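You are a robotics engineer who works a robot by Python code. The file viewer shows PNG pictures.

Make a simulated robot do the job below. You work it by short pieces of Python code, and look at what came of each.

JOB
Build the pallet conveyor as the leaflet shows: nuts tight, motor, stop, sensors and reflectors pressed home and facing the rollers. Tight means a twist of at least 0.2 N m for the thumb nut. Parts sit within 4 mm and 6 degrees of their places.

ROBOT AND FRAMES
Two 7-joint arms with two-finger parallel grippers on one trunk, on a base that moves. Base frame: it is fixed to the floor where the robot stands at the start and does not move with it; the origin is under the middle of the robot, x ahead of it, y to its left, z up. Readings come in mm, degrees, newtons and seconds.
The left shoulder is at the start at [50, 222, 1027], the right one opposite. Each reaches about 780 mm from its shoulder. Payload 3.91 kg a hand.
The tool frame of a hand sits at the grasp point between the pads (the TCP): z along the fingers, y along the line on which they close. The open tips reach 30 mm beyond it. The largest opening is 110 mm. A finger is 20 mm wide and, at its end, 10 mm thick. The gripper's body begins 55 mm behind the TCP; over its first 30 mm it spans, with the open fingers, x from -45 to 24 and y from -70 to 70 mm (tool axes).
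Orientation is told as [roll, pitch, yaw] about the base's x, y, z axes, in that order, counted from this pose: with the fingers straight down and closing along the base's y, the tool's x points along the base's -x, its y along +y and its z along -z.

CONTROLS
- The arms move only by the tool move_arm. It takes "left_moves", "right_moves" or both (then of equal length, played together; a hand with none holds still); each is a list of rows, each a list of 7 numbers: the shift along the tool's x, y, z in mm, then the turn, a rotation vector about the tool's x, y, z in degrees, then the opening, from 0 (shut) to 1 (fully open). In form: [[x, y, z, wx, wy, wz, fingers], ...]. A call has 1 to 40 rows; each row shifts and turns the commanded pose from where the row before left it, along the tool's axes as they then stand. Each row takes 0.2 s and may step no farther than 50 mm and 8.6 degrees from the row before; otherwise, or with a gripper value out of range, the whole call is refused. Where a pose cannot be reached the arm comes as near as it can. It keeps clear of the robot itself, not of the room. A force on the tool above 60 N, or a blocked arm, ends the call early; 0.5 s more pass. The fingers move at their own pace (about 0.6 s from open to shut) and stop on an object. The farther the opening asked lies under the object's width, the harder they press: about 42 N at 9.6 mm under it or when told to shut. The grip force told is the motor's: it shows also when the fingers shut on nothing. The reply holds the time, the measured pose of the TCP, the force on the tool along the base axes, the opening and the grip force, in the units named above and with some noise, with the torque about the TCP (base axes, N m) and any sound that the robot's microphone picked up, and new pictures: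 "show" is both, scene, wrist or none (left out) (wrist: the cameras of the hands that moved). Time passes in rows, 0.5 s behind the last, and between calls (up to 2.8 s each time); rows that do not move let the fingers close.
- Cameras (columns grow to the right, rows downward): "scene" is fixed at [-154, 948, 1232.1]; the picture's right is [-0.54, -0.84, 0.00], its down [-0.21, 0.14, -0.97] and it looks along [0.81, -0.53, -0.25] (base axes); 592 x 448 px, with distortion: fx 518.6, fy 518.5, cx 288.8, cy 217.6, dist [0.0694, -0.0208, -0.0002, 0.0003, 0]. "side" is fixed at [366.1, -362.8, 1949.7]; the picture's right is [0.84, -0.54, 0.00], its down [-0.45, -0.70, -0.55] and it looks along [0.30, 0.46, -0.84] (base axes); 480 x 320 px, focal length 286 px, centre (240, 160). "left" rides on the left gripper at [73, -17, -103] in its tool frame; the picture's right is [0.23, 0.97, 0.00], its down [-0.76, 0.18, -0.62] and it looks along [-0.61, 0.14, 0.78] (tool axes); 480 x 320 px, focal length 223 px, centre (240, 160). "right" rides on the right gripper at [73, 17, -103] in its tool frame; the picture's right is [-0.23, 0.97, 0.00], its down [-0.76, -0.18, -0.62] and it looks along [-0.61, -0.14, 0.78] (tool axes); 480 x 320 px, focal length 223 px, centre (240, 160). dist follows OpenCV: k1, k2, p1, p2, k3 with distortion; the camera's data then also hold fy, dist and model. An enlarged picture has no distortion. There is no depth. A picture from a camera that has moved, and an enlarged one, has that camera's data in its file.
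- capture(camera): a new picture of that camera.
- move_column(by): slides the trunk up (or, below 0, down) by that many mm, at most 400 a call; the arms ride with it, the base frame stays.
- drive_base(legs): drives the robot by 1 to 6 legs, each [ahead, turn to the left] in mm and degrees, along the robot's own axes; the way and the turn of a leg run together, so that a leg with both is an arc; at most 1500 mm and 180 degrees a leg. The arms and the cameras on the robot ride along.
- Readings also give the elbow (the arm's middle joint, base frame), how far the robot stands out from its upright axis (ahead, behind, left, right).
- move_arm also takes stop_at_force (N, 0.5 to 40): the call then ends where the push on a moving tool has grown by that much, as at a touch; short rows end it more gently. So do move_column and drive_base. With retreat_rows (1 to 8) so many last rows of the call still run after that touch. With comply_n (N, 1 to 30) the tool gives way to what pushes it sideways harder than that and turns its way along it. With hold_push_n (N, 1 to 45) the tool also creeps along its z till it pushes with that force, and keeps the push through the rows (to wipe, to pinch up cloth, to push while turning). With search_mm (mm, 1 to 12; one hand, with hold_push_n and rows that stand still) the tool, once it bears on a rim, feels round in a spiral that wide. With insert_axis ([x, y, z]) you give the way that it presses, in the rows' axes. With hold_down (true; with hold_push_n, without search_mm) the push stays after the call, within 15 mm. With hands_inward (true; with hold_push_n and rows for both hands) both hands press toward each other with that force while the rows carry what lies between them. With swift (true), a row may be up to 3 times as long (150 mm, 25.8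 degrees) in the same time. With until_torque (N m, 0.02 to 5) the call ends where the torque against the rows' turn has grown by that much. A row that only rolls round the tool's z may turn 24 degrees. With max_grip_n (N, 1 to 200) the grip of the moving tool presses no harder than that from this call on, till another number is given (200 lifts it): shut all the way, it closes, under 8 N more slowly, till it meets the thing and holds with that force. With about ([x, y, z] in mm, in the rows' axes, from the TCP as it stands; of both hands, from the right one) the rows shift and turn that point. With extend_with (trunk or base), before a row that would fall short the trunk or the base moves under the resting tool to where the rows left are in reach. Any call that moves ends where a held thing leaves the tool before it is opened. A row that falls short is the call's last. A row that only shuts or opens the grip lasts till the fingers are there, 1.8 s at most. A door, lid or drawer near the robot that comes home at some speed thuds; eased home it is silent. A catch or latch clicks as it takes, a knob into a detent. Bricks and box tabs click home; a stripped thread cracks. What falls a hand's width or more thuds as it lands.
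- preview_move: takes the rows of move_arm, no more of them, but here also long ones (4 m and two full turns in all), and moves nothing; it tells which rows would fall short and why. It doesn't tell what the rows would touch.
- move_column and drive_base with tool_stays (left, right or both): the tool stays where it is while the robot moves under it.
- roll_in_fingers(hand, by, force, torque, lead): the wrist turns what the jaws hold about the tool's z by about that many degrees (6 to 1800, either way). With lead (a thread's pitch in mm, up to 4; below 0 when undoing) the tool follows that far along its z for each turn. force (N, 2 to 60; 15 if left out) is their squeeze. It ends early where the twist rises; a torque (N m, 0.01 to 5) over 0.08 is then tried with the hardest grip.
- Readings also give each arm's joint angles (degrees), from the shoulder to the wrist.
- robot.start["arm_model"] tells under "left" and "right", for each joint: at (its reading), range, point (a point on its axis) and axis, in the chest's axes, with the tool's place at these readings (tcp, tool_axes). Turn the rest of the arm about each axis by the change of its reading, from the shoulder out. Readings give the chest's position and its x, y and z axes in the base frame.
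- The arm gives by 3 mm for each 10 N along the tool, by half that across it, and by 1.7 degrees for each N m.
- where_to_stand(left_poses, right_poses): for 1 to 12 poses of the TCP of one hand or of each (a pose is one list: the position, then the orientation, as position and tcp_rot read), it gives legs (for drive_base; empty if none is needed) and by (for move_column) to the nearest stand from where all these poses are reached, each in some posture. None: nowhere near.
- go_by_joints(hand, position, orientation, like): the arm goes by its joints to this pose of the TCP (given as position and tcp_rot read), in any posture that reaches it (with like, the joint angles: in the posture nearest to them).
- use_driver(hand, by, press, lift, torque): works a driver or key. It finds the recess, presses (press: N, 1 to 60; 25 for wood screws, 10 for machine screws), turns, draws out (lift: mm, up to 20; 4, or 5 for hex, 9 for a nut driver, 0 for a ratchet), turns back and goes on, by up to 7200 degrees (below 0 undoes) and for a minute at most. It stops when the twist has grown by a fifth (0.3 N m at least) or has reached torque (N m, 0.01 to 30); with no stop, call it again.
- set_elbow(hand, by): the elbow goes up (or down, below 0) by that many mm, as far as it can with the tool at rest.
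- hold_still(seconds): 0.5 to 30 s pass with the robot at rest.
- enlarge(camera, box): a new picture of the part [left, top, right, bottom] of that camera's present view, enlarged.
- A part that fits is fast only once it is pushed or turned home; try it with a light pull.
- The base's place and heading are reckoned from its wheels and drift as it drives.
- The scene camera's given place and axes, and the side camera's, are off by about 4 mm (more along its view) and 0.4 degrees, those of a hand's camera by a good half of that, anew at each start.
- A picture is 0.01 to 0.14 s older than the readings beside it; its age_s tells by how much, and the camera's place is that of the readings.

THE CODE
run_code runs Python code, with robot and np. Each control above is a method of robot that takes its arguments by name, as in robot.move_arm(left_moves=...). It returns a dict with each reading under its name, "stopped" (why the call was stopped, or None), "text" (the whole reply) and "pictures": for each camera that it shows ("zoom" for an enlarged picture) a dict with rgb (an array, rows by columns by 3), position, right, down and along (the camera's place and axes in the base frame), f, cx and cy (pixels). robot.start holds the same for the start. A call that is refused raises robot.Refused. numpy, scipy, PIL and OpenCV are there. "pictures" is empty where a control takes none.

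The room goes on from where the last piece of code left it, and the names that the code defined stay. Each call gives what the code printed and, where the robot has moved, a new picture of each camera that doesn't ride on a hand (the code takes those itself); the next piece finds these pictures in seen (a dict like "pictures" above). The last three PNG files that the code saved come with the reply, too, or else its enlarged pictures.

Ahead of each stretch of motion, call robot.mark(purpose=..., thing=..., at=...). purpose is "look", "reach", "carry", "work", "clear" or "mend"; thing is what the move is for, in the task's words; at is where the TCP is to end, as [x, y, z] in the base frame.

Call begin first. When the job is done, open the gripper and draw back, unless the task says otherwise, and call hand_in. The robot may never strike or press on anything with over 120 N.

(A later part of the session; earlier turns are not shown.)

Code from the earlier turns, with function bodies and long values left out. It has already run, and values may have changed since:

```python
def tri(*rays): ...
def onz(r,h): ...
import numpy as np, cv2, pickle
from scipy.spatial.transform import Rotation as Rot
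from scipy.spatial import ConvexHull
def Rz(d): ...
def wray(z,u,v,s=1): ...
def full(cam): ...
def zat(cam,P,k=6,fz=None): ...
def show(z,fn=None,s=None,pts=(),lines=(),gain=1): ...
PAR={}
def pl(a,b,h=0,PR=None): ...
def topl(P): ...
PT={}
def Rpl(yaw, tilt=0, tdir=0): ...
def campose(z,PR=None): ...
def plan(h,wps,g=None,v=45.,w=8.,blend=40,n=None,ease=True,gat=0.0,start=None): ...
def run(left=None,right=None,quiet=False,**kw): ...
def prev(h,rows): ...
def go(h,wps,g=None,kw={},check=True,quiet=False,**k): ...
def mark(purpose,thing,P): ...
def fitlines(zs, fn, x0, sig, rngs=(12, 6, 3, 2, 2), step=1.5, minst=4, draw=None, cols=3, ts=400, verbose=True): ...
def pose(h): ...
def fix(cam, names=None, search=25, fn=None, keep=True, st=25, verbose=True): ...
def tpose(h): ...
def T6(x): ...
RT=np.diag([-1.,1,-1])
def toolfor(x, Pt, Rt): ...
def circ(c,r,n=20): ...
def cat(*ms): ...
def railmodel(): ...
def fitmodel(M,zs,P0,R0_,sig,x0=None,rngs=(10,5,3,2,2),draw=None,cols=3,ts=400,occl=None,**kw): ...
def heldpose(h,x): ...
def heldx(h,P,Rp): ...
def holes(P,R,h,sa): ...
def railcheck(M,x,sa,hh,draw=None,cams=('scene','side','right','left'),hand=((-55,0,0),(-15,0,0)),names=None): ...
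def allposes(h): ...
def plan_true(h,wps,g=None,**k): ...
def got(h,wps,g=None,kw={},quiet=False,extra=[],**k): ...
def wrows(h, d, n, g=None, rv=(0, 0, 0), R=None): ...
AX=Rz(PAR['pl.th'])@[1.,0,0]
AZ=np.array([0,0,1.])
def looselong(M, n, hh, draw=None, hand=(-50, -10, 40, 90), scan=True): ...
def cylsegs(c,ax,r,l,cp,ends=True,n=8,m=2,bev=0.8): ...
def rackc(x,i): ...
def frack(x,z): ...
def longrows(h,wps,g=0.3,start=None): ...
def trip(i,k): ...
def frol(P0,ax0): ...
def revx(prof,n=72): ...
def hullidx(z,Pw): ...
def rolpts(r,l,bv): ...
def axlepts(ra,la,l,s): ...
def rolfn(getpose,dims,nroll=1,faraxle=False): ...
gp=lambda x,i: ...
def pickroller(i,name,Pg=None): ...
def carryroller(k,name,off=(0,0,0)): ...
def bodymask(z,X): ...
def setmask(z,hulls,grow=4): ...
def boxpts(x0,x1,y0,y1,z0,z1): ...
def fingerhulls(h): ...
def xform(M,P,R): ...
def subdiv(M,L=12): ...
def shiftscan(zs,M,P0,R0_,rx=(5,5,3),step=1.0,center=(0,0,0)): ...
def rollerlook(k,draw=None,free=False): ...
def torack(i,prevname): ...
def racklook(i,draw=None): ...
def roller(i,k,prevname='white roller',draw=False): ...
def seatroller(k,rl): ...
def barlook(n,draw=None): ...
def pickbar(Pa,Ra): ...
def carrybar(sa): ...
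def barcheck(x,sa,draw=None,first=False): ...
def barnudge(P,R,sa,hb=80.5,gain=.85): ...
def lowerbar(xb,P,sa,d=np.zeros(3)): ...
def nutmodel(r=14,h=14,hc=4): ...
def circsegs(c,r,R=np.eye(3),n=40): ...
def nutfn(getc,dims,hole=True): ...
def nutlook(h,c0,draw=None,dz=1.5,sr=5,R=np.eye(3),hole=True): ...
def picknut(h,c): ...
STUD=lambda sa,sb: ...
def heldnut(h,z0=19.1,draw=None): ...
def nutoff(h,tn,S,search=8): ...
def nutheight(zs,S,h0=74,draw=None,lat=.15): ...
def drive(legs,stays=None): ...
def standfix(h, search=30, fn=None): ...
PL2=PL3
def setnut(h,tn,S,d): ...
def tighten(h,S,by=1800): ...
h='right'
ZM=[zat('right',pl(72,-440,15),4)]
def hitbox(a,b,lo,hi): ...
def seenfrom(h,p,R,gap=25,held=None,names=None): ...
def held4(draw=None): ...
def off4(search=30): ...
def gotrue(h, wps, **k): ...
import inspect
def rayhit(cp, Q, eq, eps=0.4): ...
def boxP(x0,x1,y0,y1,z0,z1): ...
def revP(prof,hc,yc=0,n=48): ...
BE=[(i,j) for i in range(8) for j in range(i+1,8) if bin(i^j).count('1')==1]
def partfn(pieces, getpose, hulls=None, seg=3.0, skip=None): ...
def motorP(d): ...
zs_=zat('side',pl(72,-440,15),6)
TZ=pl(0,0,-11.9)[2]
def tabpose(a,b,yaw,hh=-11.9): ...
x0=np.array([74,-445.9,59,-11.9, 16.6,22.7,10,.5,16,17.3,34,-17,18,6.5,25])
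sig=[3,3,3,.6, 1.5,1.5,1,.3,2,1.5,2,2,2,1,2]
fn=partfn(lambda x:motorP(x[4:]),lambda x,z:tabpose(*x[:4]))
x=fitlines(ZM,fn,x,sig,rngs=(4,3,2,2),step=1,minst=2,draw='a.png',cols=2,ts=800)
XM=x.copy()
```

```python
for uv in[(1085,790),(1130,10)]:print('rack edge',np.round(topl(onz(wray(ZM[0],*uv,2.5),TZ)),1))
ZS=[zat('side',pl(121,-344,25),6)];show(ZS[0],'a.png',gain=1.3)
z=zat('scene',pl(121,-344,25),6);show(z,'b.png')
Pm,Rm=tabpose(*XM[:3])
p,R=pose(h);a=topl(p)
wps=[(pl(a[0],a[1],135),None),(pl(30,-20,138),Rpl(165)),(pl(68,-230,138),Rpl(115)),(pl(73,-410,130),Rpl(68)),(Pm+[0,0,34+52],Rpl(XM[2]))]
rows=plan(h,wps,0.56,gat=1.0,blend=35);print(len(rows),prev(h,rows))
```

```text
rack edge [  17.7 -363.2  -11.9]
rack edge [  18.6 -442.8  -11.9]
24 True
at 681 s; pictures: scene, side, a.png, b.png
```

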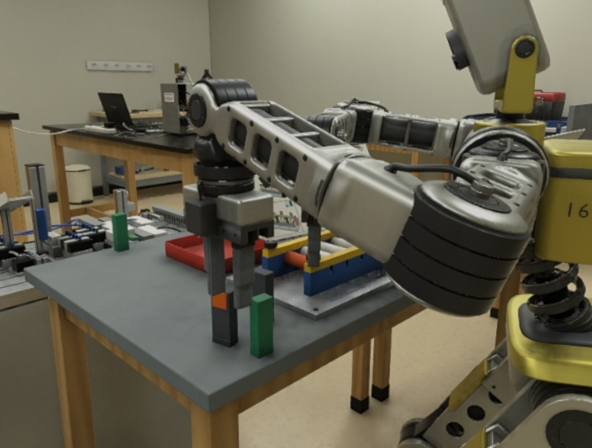

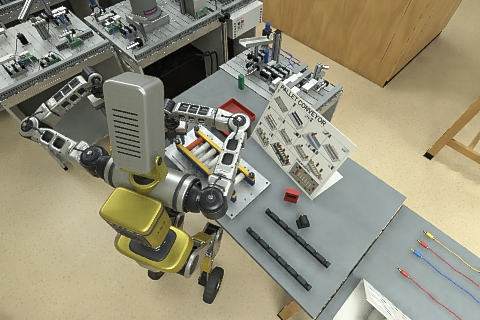

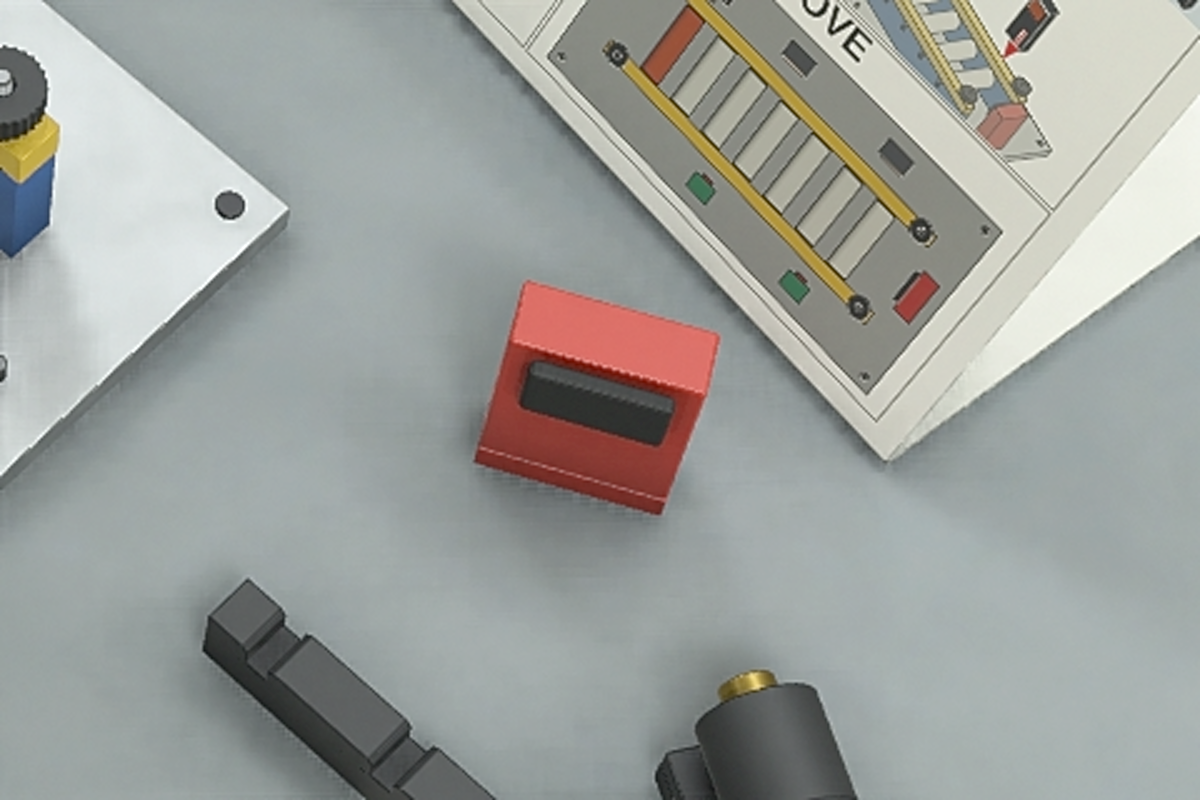

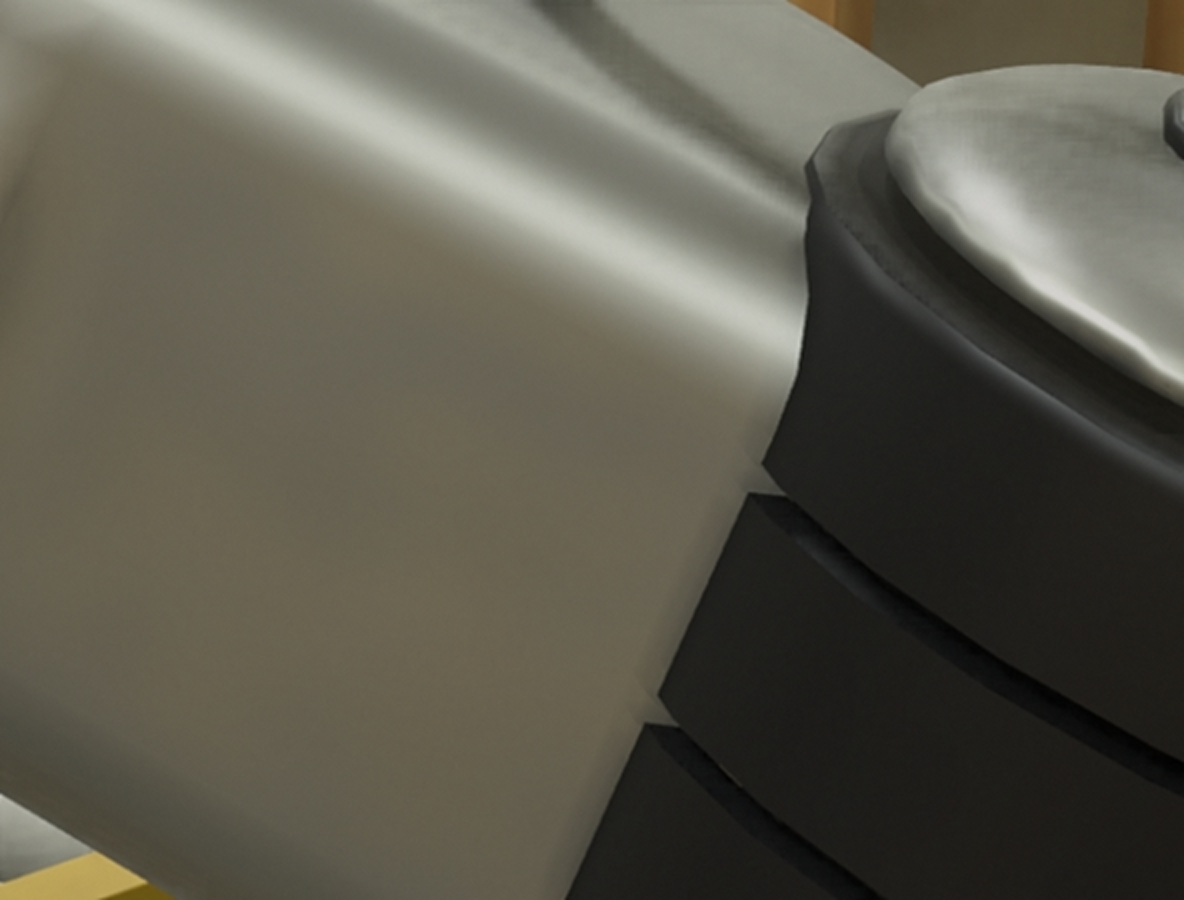

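```python
mark('reach','motor',Pm+[0,0,34])
o=run(right=rows)
fix(h,search=30);allposes(h)
z=full(h);show(z,'b.png')
ZM.append(zat(h,Pm+[0,0,20],3))
ZS.append(zat(h,pl(121,-344,25),3));show(ZS[-1],'c.png')
MD=XM[4:].copy()
def partlook(h,pieces,x0,sig=(3,3,3,1.5),k=3,draw='a.png',zc=20,rngs=(12,8,5,3,2),extra=[]):
    P,R=tabpose(*x0);z=zat(h,P+[0,0,zc],k);FH=fingerhulls(h)
    fn=partfn(lambda x:pieces,lambda x,z:tabpose(*x[:4]),hulls=lambda z_:FH if z_ is z else [])
    x=fitlines([z]+extra,fn,x0,sig,rngs=rngs[:2],step=1,minst=2,verbose=False);fn.cache.clear()
    x=fitlines([z]+extra,fn,x,sig,rngs=rngs[2:],step=1,minst=2,draw=draw,cols=1+len(extra),ts=800)
    P,R=tabpose(*x);print(' part in tool',np.round(heldx(h,P,R),2));return x
xm=partlook(h,motorP(MD),XM[:4])
```

```text
t=686.3 stop=None
 right p=[794.8, -150.5, 935.7] r=[0.1, -0.1, 69.5] F=[-0.9, 0.5, -1.1] T=[0.02, -0.02, 0.01] gap=61.4 gf=0.0
    q=[86.3, 122.7, -83.5, 117.3, -86.5, 92.1, 140.7] elbow=[536.7, -279.4, 1115.0]
 base=[335.3, 167.7, 35.5] chest=[331.1, 168.0, 1100.8]
 >> right joints allow a turn about the tool's z of: [30.0, -310.0]
 >> stops so far: 1
   plate coords right [  73.27 -447.93   75.21] rpy [ 0.11 -0.21 58.48]
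no features
tcp  [  73.21 -448.41   75.28] [ 0.1  -0.1  58.43]
cam  [  73.27 -447.93   75.21] [ 0.11 -0.21 58.48]
true [  73.27 -447.93   75.21] [ 0.11 -0.21 58.48]
fit [  73.78 -445.61   58.45   -9.36] sd [0.08 0.09 0.19 0.25] n 336 inl 0.58 med mm 0.219
 part in tool [-1.94  0.6  84.58  0.11  0.21  0.03]
at 686 s; pictures: scene, side, b.png, c.png, a.png
```

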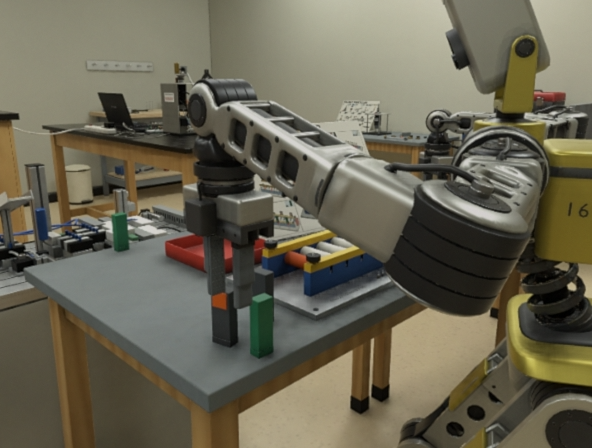

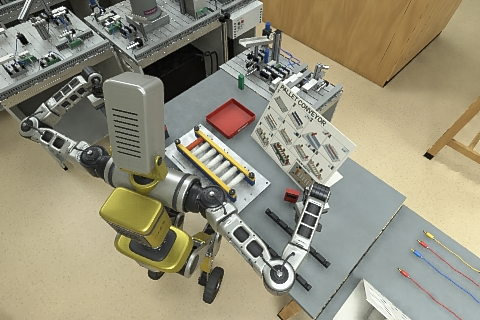

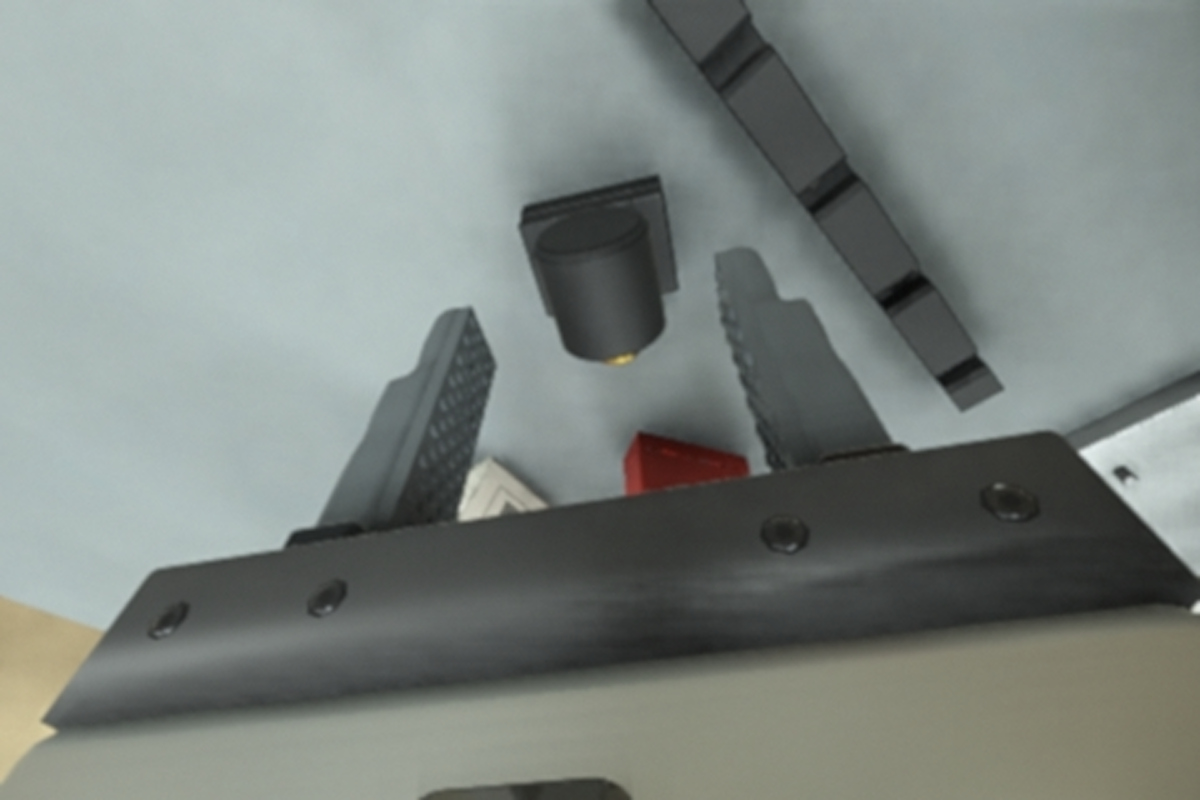

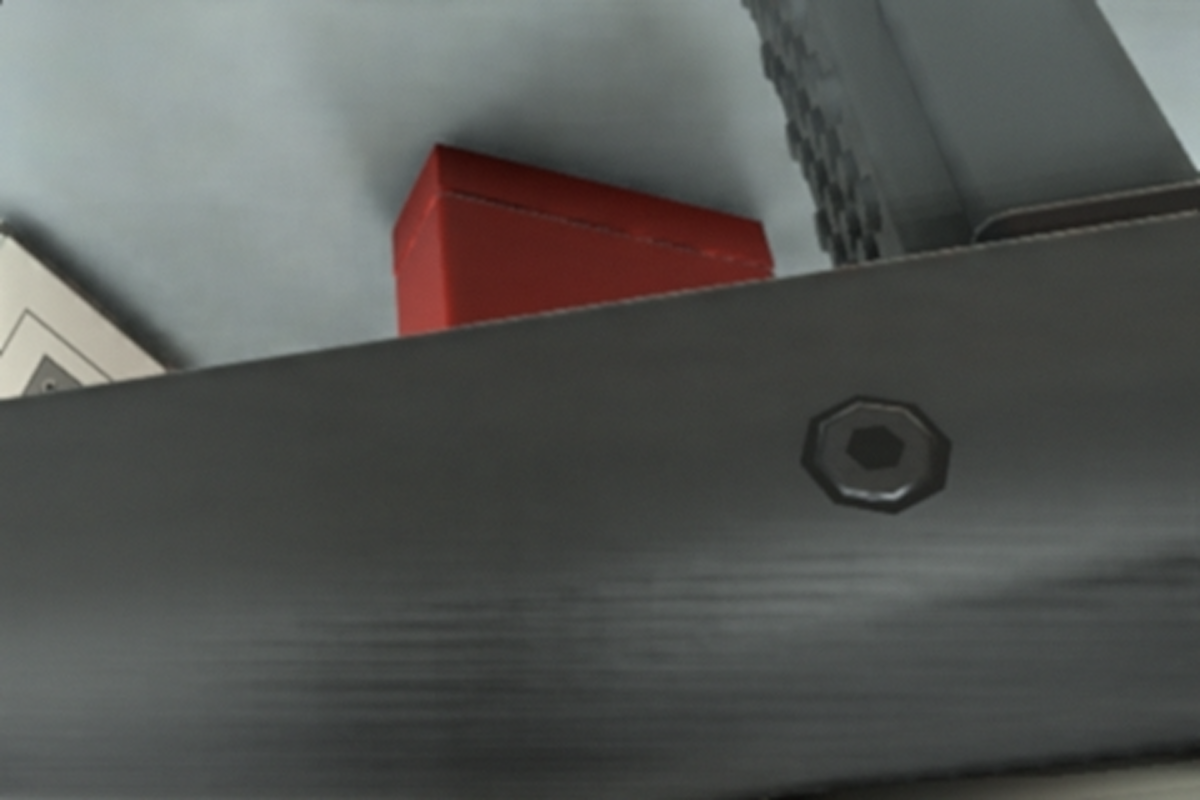

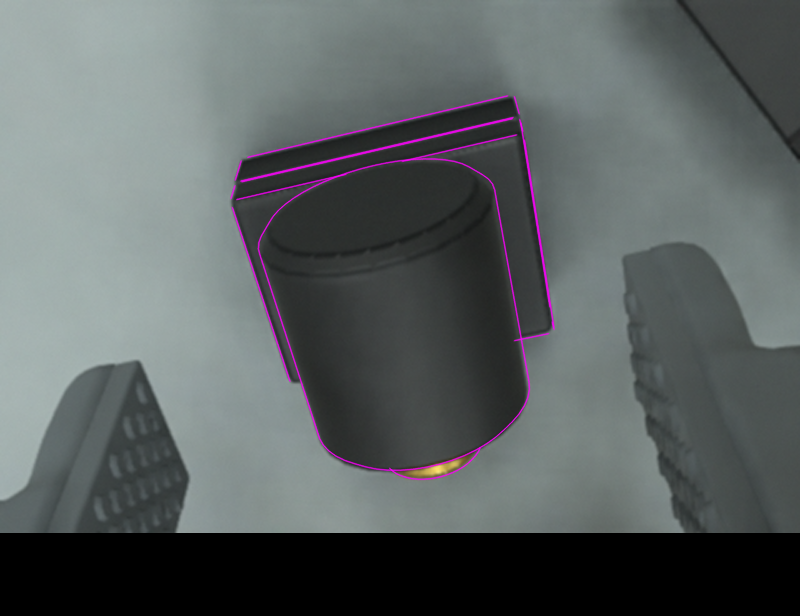

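```python
o=run(right=[[-1.3,.5,28,0,0,0,.56],[0,0,15,0,0,0,.56],[0,0,8,0,0,0,.56]])
ZM.append(zat(h,Pm+[0,0,20],2.5))
xm2=partlook(h,motorP(MD),[73.8,-445.7,58.45,-10.5],k=2.5)
```

```text
t=687.2 stop=None
 right p=[793.1, -148.6, 884.0] r=[0.2, -0.1, 69.6] F=[0.2, 0.2, 0.9] T=[-0.02, 0.02, -0.02] gap=61.4 gf=0.1
    q=[84.0, 122.0, -92.6, 117.7, -90.5, 81.8, 141.4] elbow=[540.7, -278.7, 1115.8]
 base=[335.3, 167.7, 35.5] chest=[331.0, 168.0, 1100.8]
 >> right joints allow a turn about the tool's z of: [30.0, -310.0]
 >> stops so far: 1
   plate coords right [  73.87 -445.38   22.56] rpy [ 0.11 -0.09 58.51]
fit [  74.89 -445.61   58.54  -11.31] sd [0.08 0.07 0.17 0.17] n 326 inl 0.65 med mm 0.145
 part in tool [-0.29 -1.05 33.87  0.11  0.09 -0.03]
at 687 s; pictures: scene, side, a.png
```

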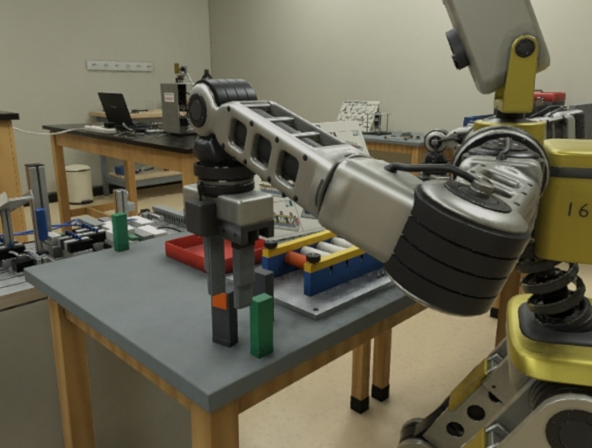

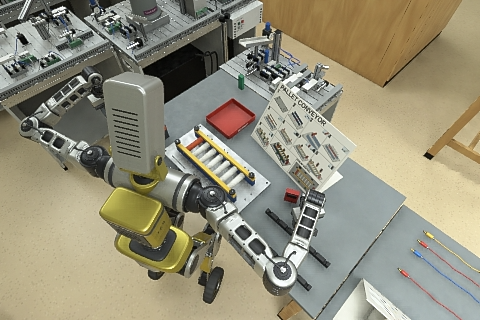

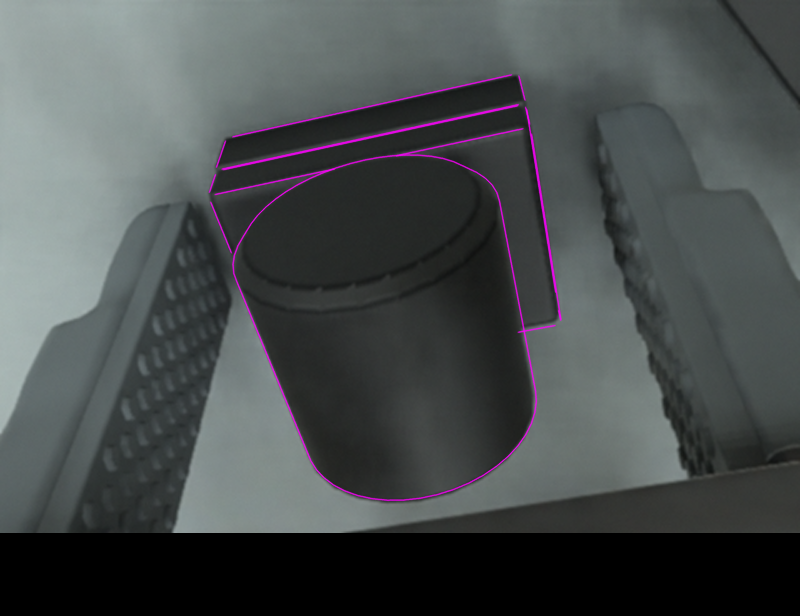

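```python
o=run(right=[[0,-.6,0,0,0,0,0.0]])
def heldlook(h,pieces,x0,sig=(1.5,1.,1.5,.3,1,.3),k=2.5,draw='a.png',zc=20,rngs=(10,6,4,3,2),extra=[],skip=None):
    P,R=heldpose(h,x0);z=zat(h,P+R@[0,0,zc],k);FH=fingerhulls(h);p_,R_=tpose(h)
    def gp(x,z_):
        t,Rr=T6(x);return p_+R_@t,R_@Rr@RT
    fn=partfn(lambda x:pieces,gp,hulls=lambda z_:FH,skip=skip)
    x=fitlines([z]+extra,fn,x0,sig,rngs=rngs[:2],step=1,minst=2,verbose=False);fn.cache.clear()
    return fitlines([z]+extra,fn,x,sig,rngs=rngs[2:],step=1,minst=2,draw=draw,cols=1+len(extra),ts=800)
xh=heldlook(h,motorP(MD),np.array([-.3,0,33.9,0,0.1,0]))
```

```text
t=688.5 stop=None
 right p=[794.4, -146.7, 883.1] r=[0.1, -0.1, 69.6] F=[-0.2, -0.1, -0.1] T=[0.0, 0.04, 0.04] gap=45.5 gf=42.3
    q=[84.0, 121.8, -92.6, 117.7, -90.6, 81.7, 141.6] elbow=[540.2, -275.0, 1117.7]
 base=[335.3, 167.7, 35.5] chest=[331.1, 168.0, 1100.8]
 >> right joints allow a turn about the tool's z of: [30.0, -310.0]
 >> stops so far: 1
   plate coords right [  74.37 -444.9    23.72] rpy [ 0.06 -0.04 58.48]
fit [ 0.92  0.18 33.74 -0.24  0.52 -0.02] sd [0.11 0.1  0.18 0.19 0.3  0.15] n 312 inl 0.75 med mm 0.109
at 689 s; pictures: scene, side, a.png
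```

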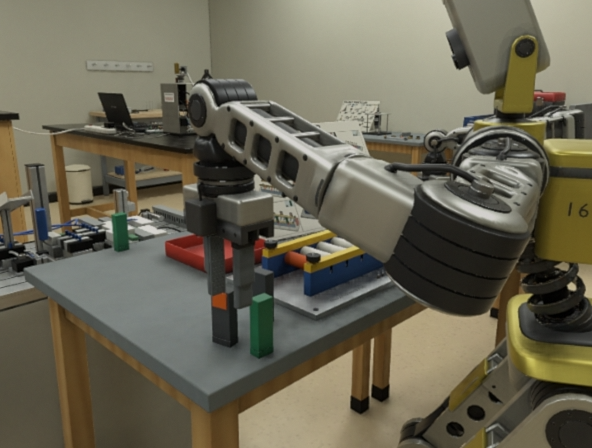

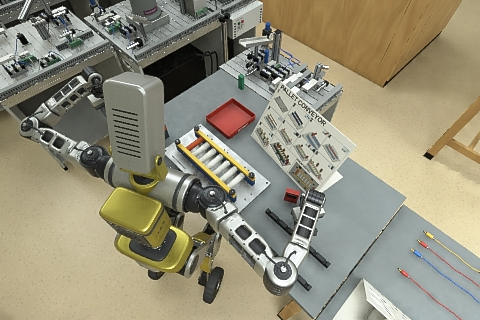

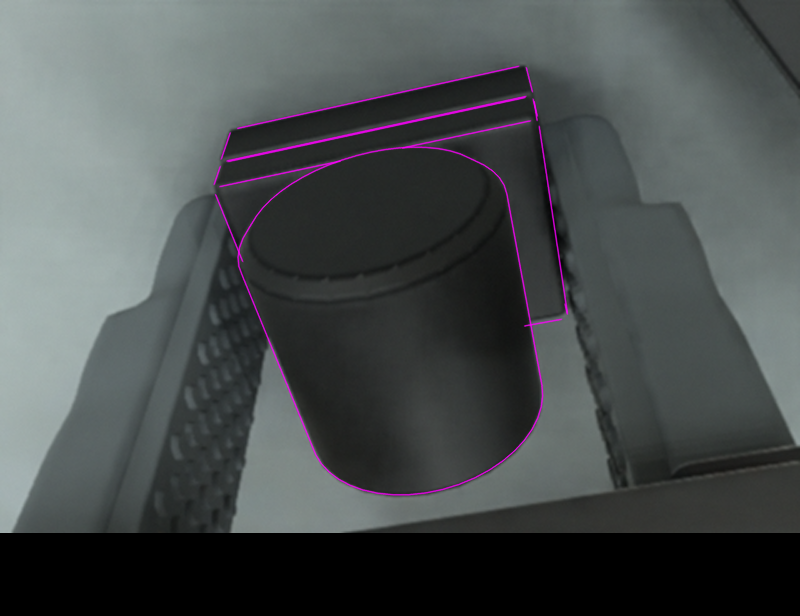

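```python
for n in['barA_plT','barA_mlT','barB_plT','barB_mlT','railA_plT','railA_mlT','railB_plT','railB_mlT']:print(n,np.round(topl(PT[n](PAR)),1))
def pinmid(a,b): 
    A,B=PT[a](PAR),PT[b](PAR);m=topl((A+B)/2);return pl(m[0],m[1],0)
TM=pinmid('ma','mb');print(topl(TM),topl(PT['ma'](PAR)),topl(PT['mb'](PAR)))
RM=Rz(PAR['pl.th']+180)
Pt,Rt=toolfor(xh,TM+9*AX+32*AZ,RM)
mark('carry','motor',toolfor(xh,TM,RM)[0])
p,R=pose(h);a=topl(p)
wps=[(pl(a[0],a[1]+5,135),Rpl(64)),(pl(85,-200,140),Rpl(115)),(pl(104,100,135),Rpl(174)),(Pt,Rt)]
o=go(h,wps,blend=45)
fix(h,search=40,fn='b.png');allposes(h)
z=full(h);show(z,'c.png',pts=[PT[n](PAR) for n in PL2])
xh2=heldlook(h,motorP(MD),xh,extra=[])
```

```text
barA_plT [297.8 438.3   1.7]
barA_mlT [-84.  440.    1.7]
barB_plT [380.4 322.5   1.7]
barB_mlT [  0.4 285.1   1.7]
railA_plT [366.  386.9  33. ]
railA_mlT [-16.3 389.9  33. ]
railB_plT [407.6 426.5  33. ]
railB_mlT [407.8  44.2  33. ]
[ 92.61  135.859   0.   ] [ 92.61  151.949   0.   ] [ 92.61 119.77   0.  ]
t=692.8 stop=None
 right p=[708.0, 425.6, 925.1] r=[-0.1, -0.3, -168.7] F=[-0.5, 0.4, -1.5] T=[-0.04, -0.02, -0.02] gap=45.5 gf=42.2
    q=[87.0, 13.8, -83.7, 84.8, -93.0, 95.0, 94.8] elbow=[774.7, 145.3, 1086.6]
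 base=[335.3, 167.7, 35.5] chest=[332.8, 169.1, 1102.8]
 >> right joints allow a turn about the tool's z of: [80.0, -260.0]
 >> stops so far: 1
   plate coords right [101.65 134.55  63.63] rpy [  -0.19   -0.54 -179.74]
view (116, 'right') n 3 med mm 0.02 worst s1a 0.02
right ['scrFL', 's1a', 's1b']
V69.tx=-2.40(0.51) V69.rx=-0.07(0.14) V69.ty=1.77(0.43) V69.ry=-0.11(0.12) V69.tz=2.35(0.16) V69.rz=0.08(0.05)
tcp  [ 98.66 133.63  64.68] [  -0.1    -0.3  -179.77]
cam  [101.65 134.55  63.63] [  -0.19   -0.54 -179.74]
true [ 99.35 137.78  63.01] [  -0.24   -0.6  -179.87]
fit [ 0.88  0.19 33.31 -0.01 -0.08  0.05] sd [0.1  0.11 0.17 0.19 0.27 0.15] n 291 inl 0.81 med mm 0.073
at 693 s; pictures: scene, side, b.png, c.png, a.png
```

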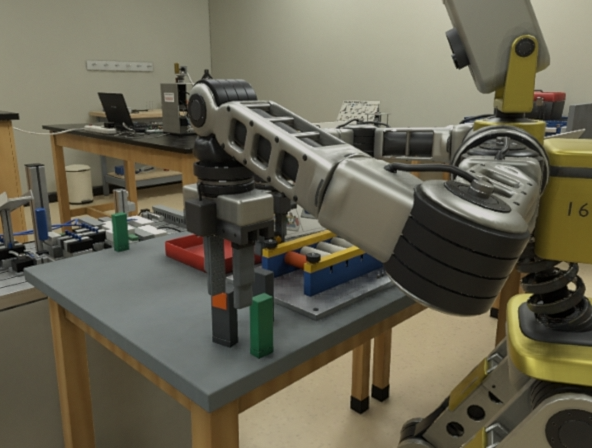

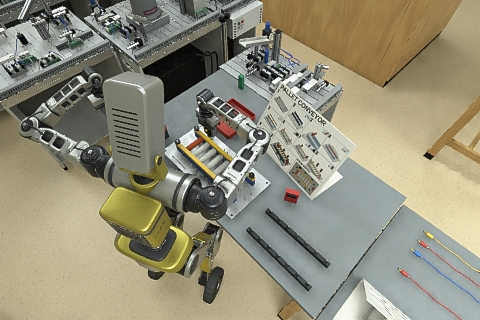

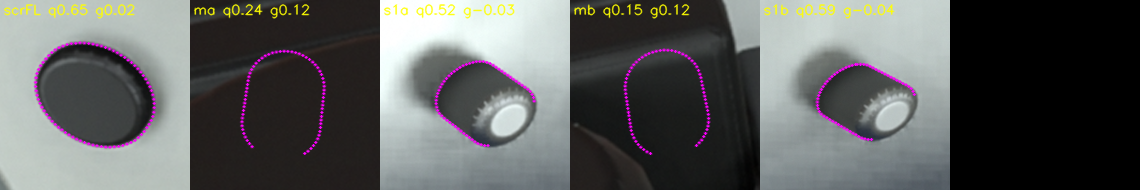

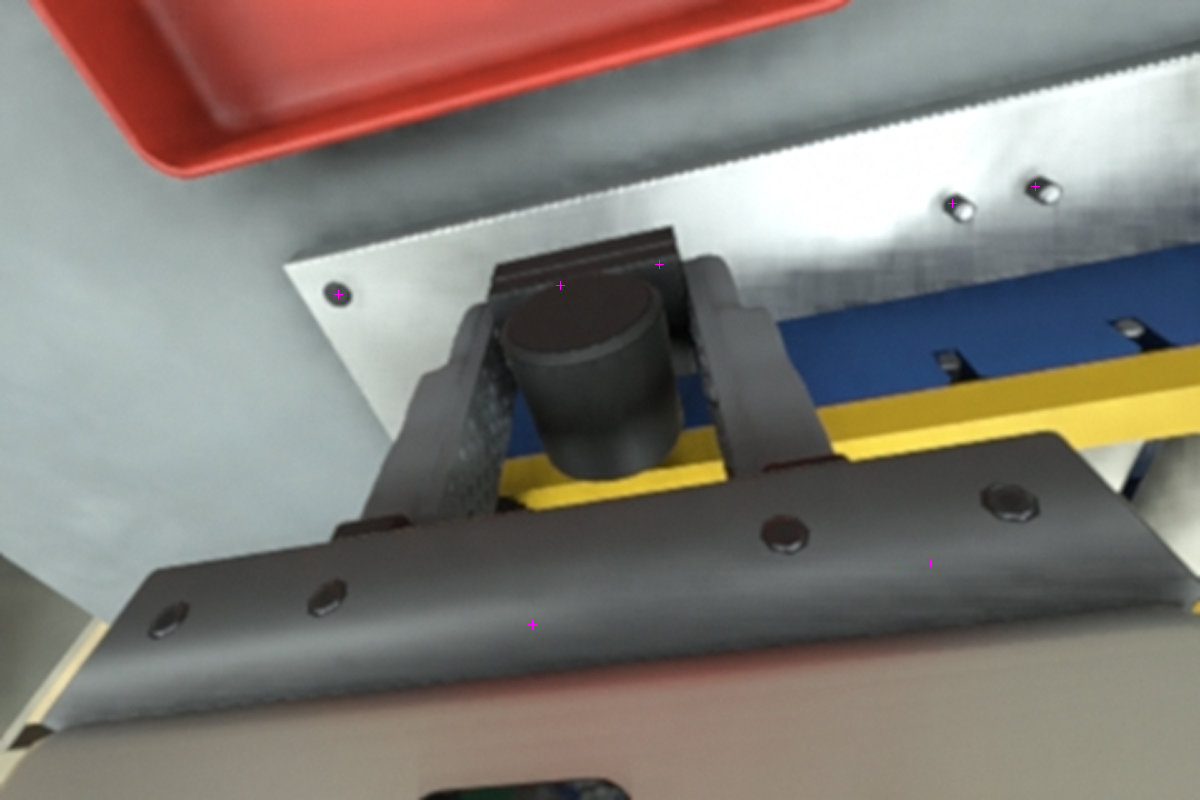

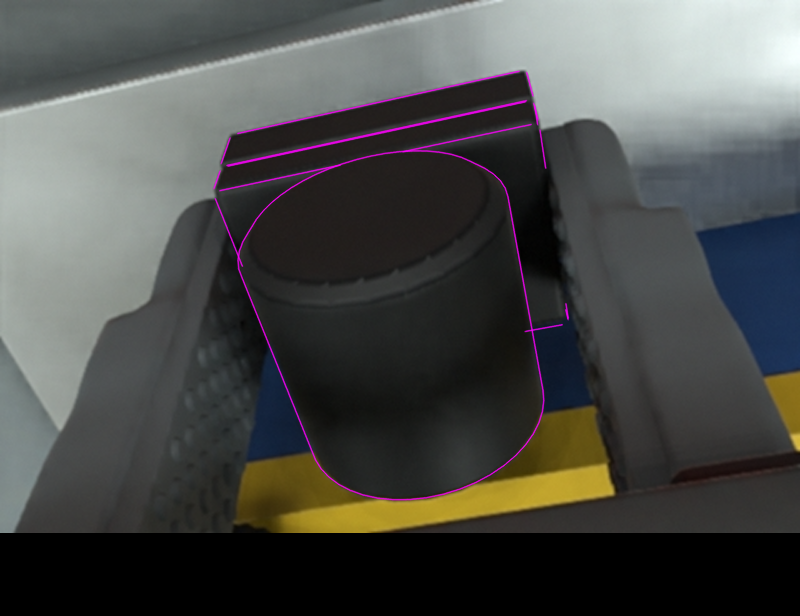

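```python
def partoff(h,x,T,RTg,search=30,v=True):
    vv=fix(h,search=search,verbose=False);P,R=heldpose(h,x);Q=Rz(-PAR['pl.th'])
    rv=Rot.from_matrix(R@RTg.T).as_rotvec(degrees=True)
    print(' part from seat',np.round(Q@(P-T),2),'turn',np.round(Q@rv,2),vv);return P-T,rv
def correct(h,x,d,rv,hgt,n=2,gain=.95,rgain=.8,**kw):
    # shift the held part's foot over its seat at height hgt
    p,R=tpose(h);P,_=heldpose(h,x);w=-rv*rgain;Rw=Rot.from_rotvec(w,degrees=True).as_matrix()
    goal=P+np.r_[-d[:2]*gain,hgt-d[2]];pn=goal+Rw@(p-P);dd=pn-p
    if n==1:rows=wrows(h,dd,1,rv=w,R=R)
    else:rows=wrows(h,dd*[1,1,.55],1,rv=w,R=R)+wrows(h,dd*[0,0,.45],n-1,R=Rw@R)
    return run(**{h:rows},quiet=True,**kw)
xh=(xh+2*xh2)/3;xh[3]=xh[5]=0
d,rv=partoff(h,xh,TM,RM)
o=correct(h,xh,d,rv,11.5);print(o['right_ft_force'])
d,rv=partoff(h,xh,TM,RM)
P,R=heldpose(h,xh)
z=zat('side',TM+[0,0,25],6)
fn=partfn(lambda x:motorP(MD),lambda x,z:(P,R))
show(z,'a.png',lines=fn(None,z),gain=1.3)
z=zat('scene',TM+[0,0,25],6);show(z,'b.png',lines=fn(None,z),gain=1.3)
```

```text
part from seat [ 7.29  1.83 29.58] turn [0.26 0.48 0.11] V69
[0.4, -0.7, -1.9]
 part from seat [ 0.57  0.41 11.88] turn [-0.05  0.09 -0.36] V70
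at 694 s; pictures: scene, side, a.png, b.png
```

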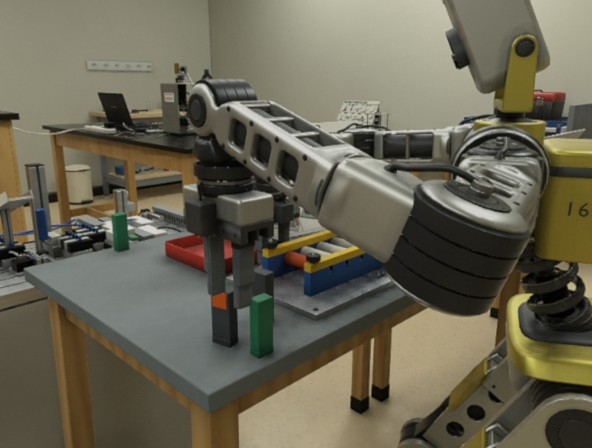

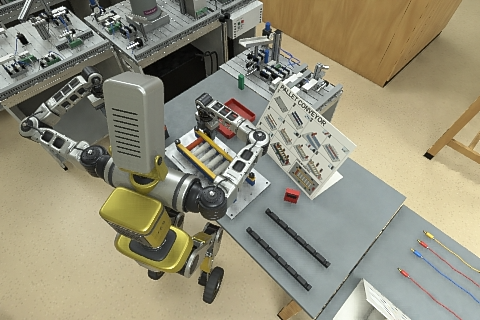

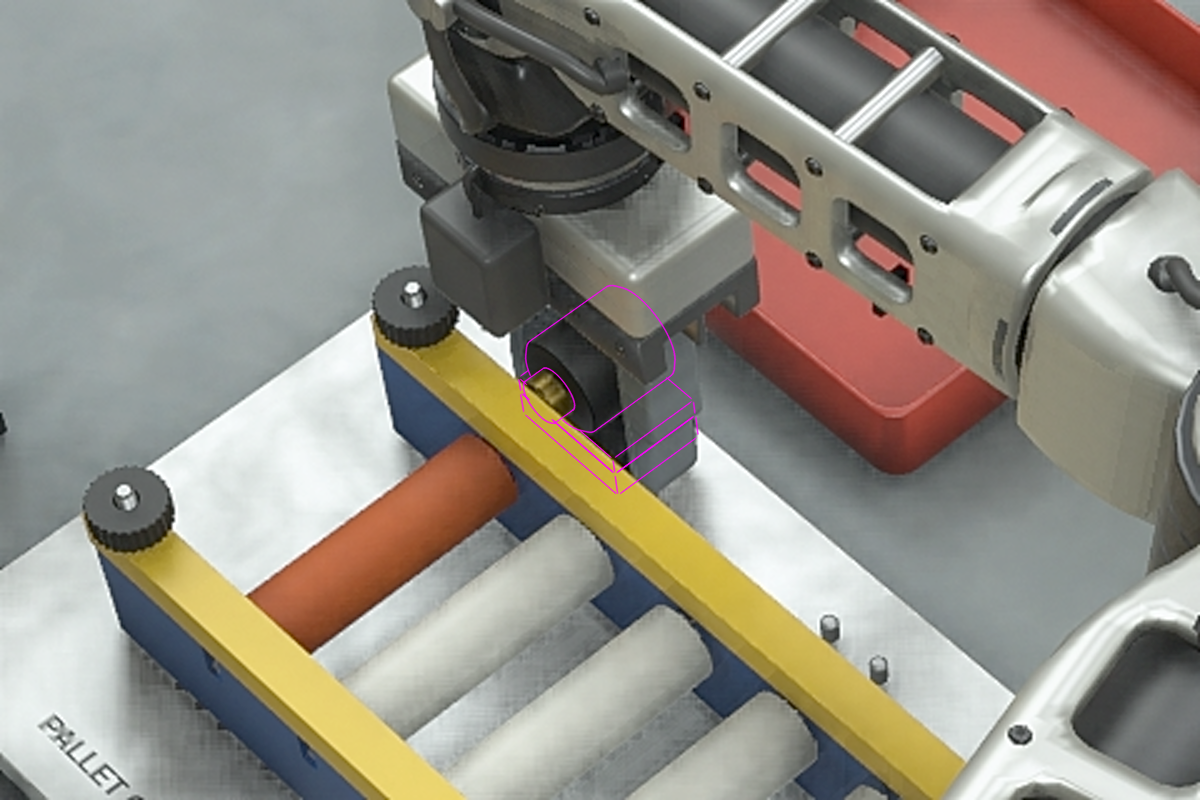

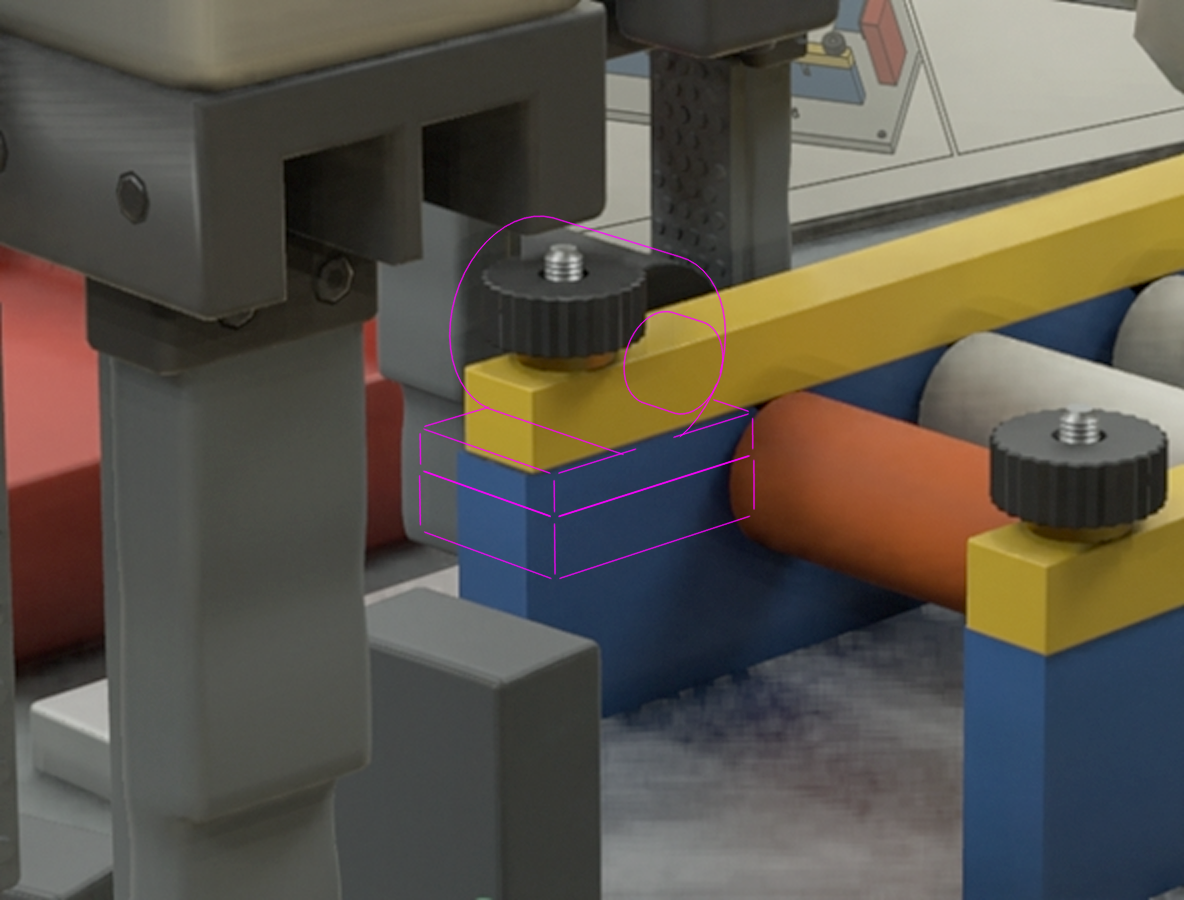

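```python
rows=wrows(h,-d*[.7,.7,0]-2.4*AZ,1,rv=-rv*.6)+wrows(h,-10.5*AZ,7)
o=run(right=rows,stop_at_force=7,quiet=True);print(o['text'])
d,rv=partoff(h,xh,TM,RM)
x3=heldlook(h,motorP(MD),xh)
```

```text
time: 696.0
left_position: [369.6, 691.1, 1010.4]
left_tcp_rot: [0.0, 0.1, 98.8]
left_ft_force: [-0.8, 0.1, 0.0]
left_torque: [0.02, -0.01, 0.0]
left_finger_gap: 41.4
left_finger_force: 0.0
left_joint angles: [89.6, 87.1, -70.1, 114.4, -81.6, 107.7, -88.0]
left_elbow: [96.2, 640.5, 1112.7]
right_position: [702.6, 422.2, 896.3]
right_tcp_rot: [0.2, -0.2, -168.7]
right_ft_force: [0.5, -4.6, 0.2]
right_torque: [-0.02, -0.01, 0.03]
right_finger_gap: 45.5
right_finger_force: 41.8
right_joint angles: [84.4, 13.9, -85.8, 86.3, -95.5, 92.7, 96.2]
right_elbow: [771.2, 144.7, 1075.6]
right joints allow a turn about the tool's z of: [70.0, -260.0]
trunk travel left (down, up): [-345.0, 138.0]
robot x, y, heading: [335.3, 167.6, 35.5]
stands out: [535.0, 293.0, 578.0, 333.0]
chest position: [332.7, 168.7, 1102.7]
chest axes: [[0.8151, 0.5793, 0.0003], [-0.5793, 0.8151, 0.0004], [0.0, -0.0005, 1.0]]
heard: snap
stops so far: 1
stopped in row 8 (right hand): the force on the tool changed by as much as was asked; the commanded pose now lies on the row's line, as far along as the tool got
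 part from seat [ 1.17 -1.83  2.45] turn [-0.16  0.01  0.24] V71
fit [ 0.67  0.1  33.74  0.23 -0.17  0.01] sd [0.1  0.09 0.18 0.17 0.28 0.14] n 309 inl 0.82 med mm 0.071
at 696 s; pictures: scene, side, a.png
```

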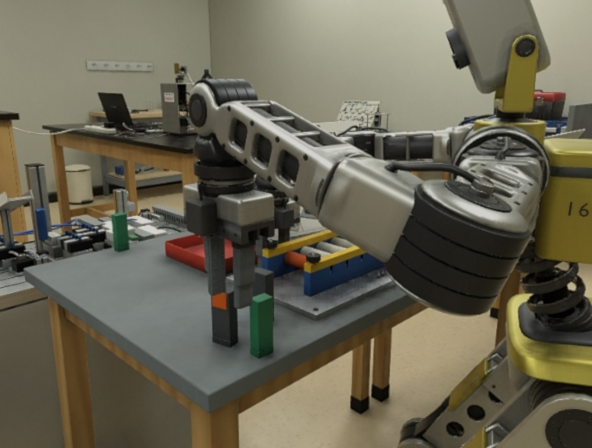

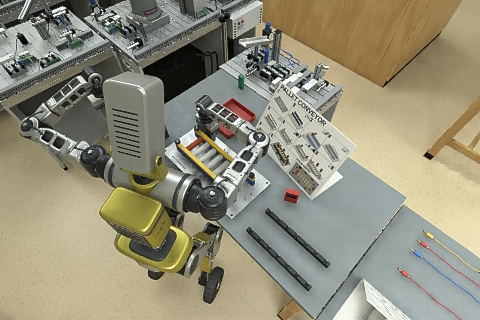

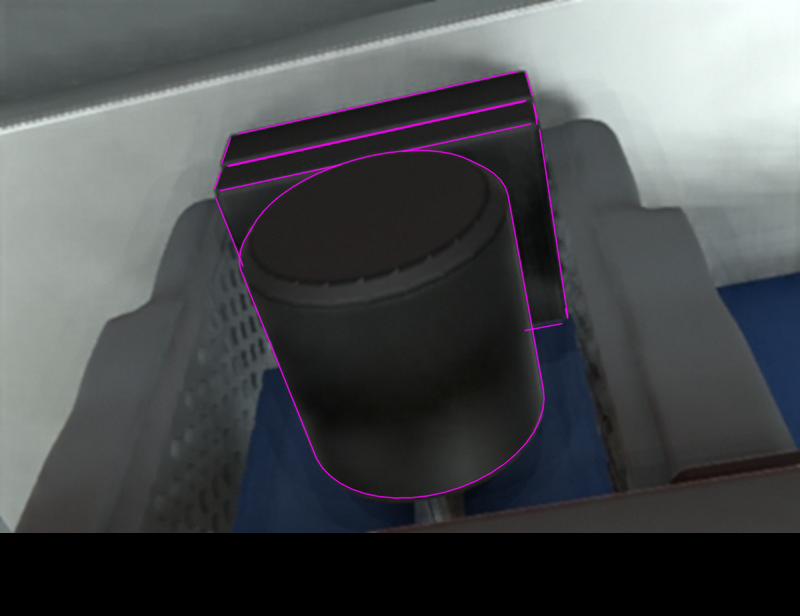

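```python
fix(h,search=40,fn='b.png');allposes(h)
z=full(h);show(z,'c.png',pts=[PT[n](PAR) for n in PL2])
```

```text
view (124, 'right') n 3 med mm 0.01 worst s1a 0.02
right ['scrFL', 's1a', 's1b']
V71.tx=-3.37(0.45) V71.rx=-0.01(0.14) V71.ty=0.22(0.37) V71.ry=-0.13(0.12) V71.tz=0.91(0.12) V71.rz=0.06(0.04)
tcp  [ 92.7  131.33  35.88] [   0.2    -0.2  -179.77]
cam  [ 91.95 132.04  34.69] [   0.23   -0.14 -179.72]
true [ 92.03 135.76  34.11] [   0.16   -0.13 -179.85]
at 696 s; pictures: b.png, c.png
```

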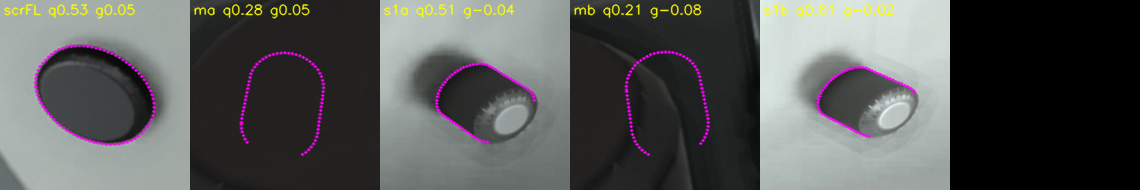

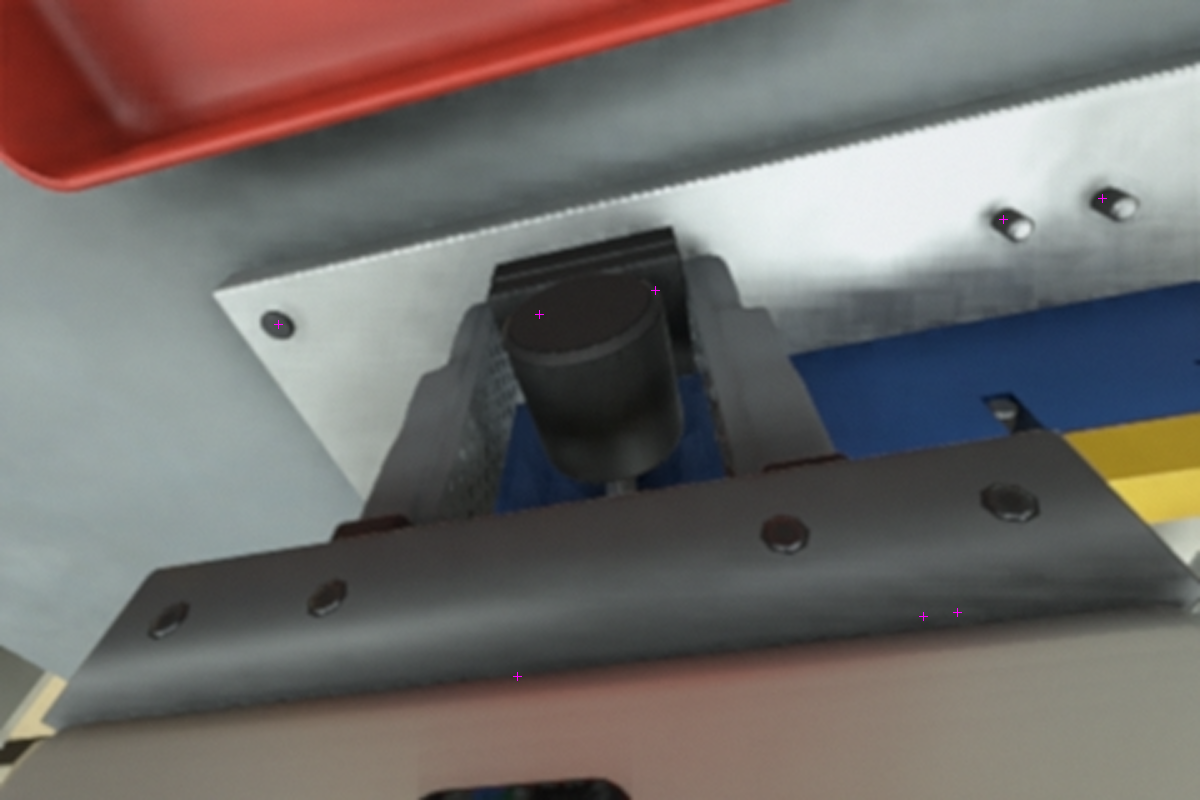

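```python
def heard(o): return [l for l in o['text'].split('\n') if l.startswith('heard')]
def pressandtry(h,thing,x,T,RTg,F=18,pull=4):
    mark('work',thing,tpose(h)[0])
    o=run(**{h:wrows(h,-8*AZ,5)},stop_at_force=F,quiet=True);print('press',o['stopped'],o[h+'_ft_force'],heard(o),o[h+'_position'])
    o=run(**{h:wrows(h,6*AZ,6)},stop_at_force=pull+max(o[h+'_ft_force'][2],0),quiet=True);print('pull',o['stopped'],o[h+'_ft_force'],heard(o),o[h+'_position'])
    return partoff(h,x,T,RTg,search=40)
d,rv=pressandtry(h,'motor',xh,TM,RM)
x3=heldlook(h,motorP(MD),xh)
```

```text
press None [1.4, -3.2, 14.1] [] [702.6, 422.2, 896.3]
pull None [1.7, -1.5, 3.4] [] [702.6, 422.2, 896.3]
 part from seat [ 0.24 -0.38  0.65] turn [-0.15 -0.01  0.15] V72
fit [ 0.68  0.1  33.7   0.22 -0.21  0.02] sd [0.1  0.09 0.18 0.17 0.28 0.14] n 307 inl 0.83 med mm 0.070
at 699 s; pictures: scene, side, a.png
```

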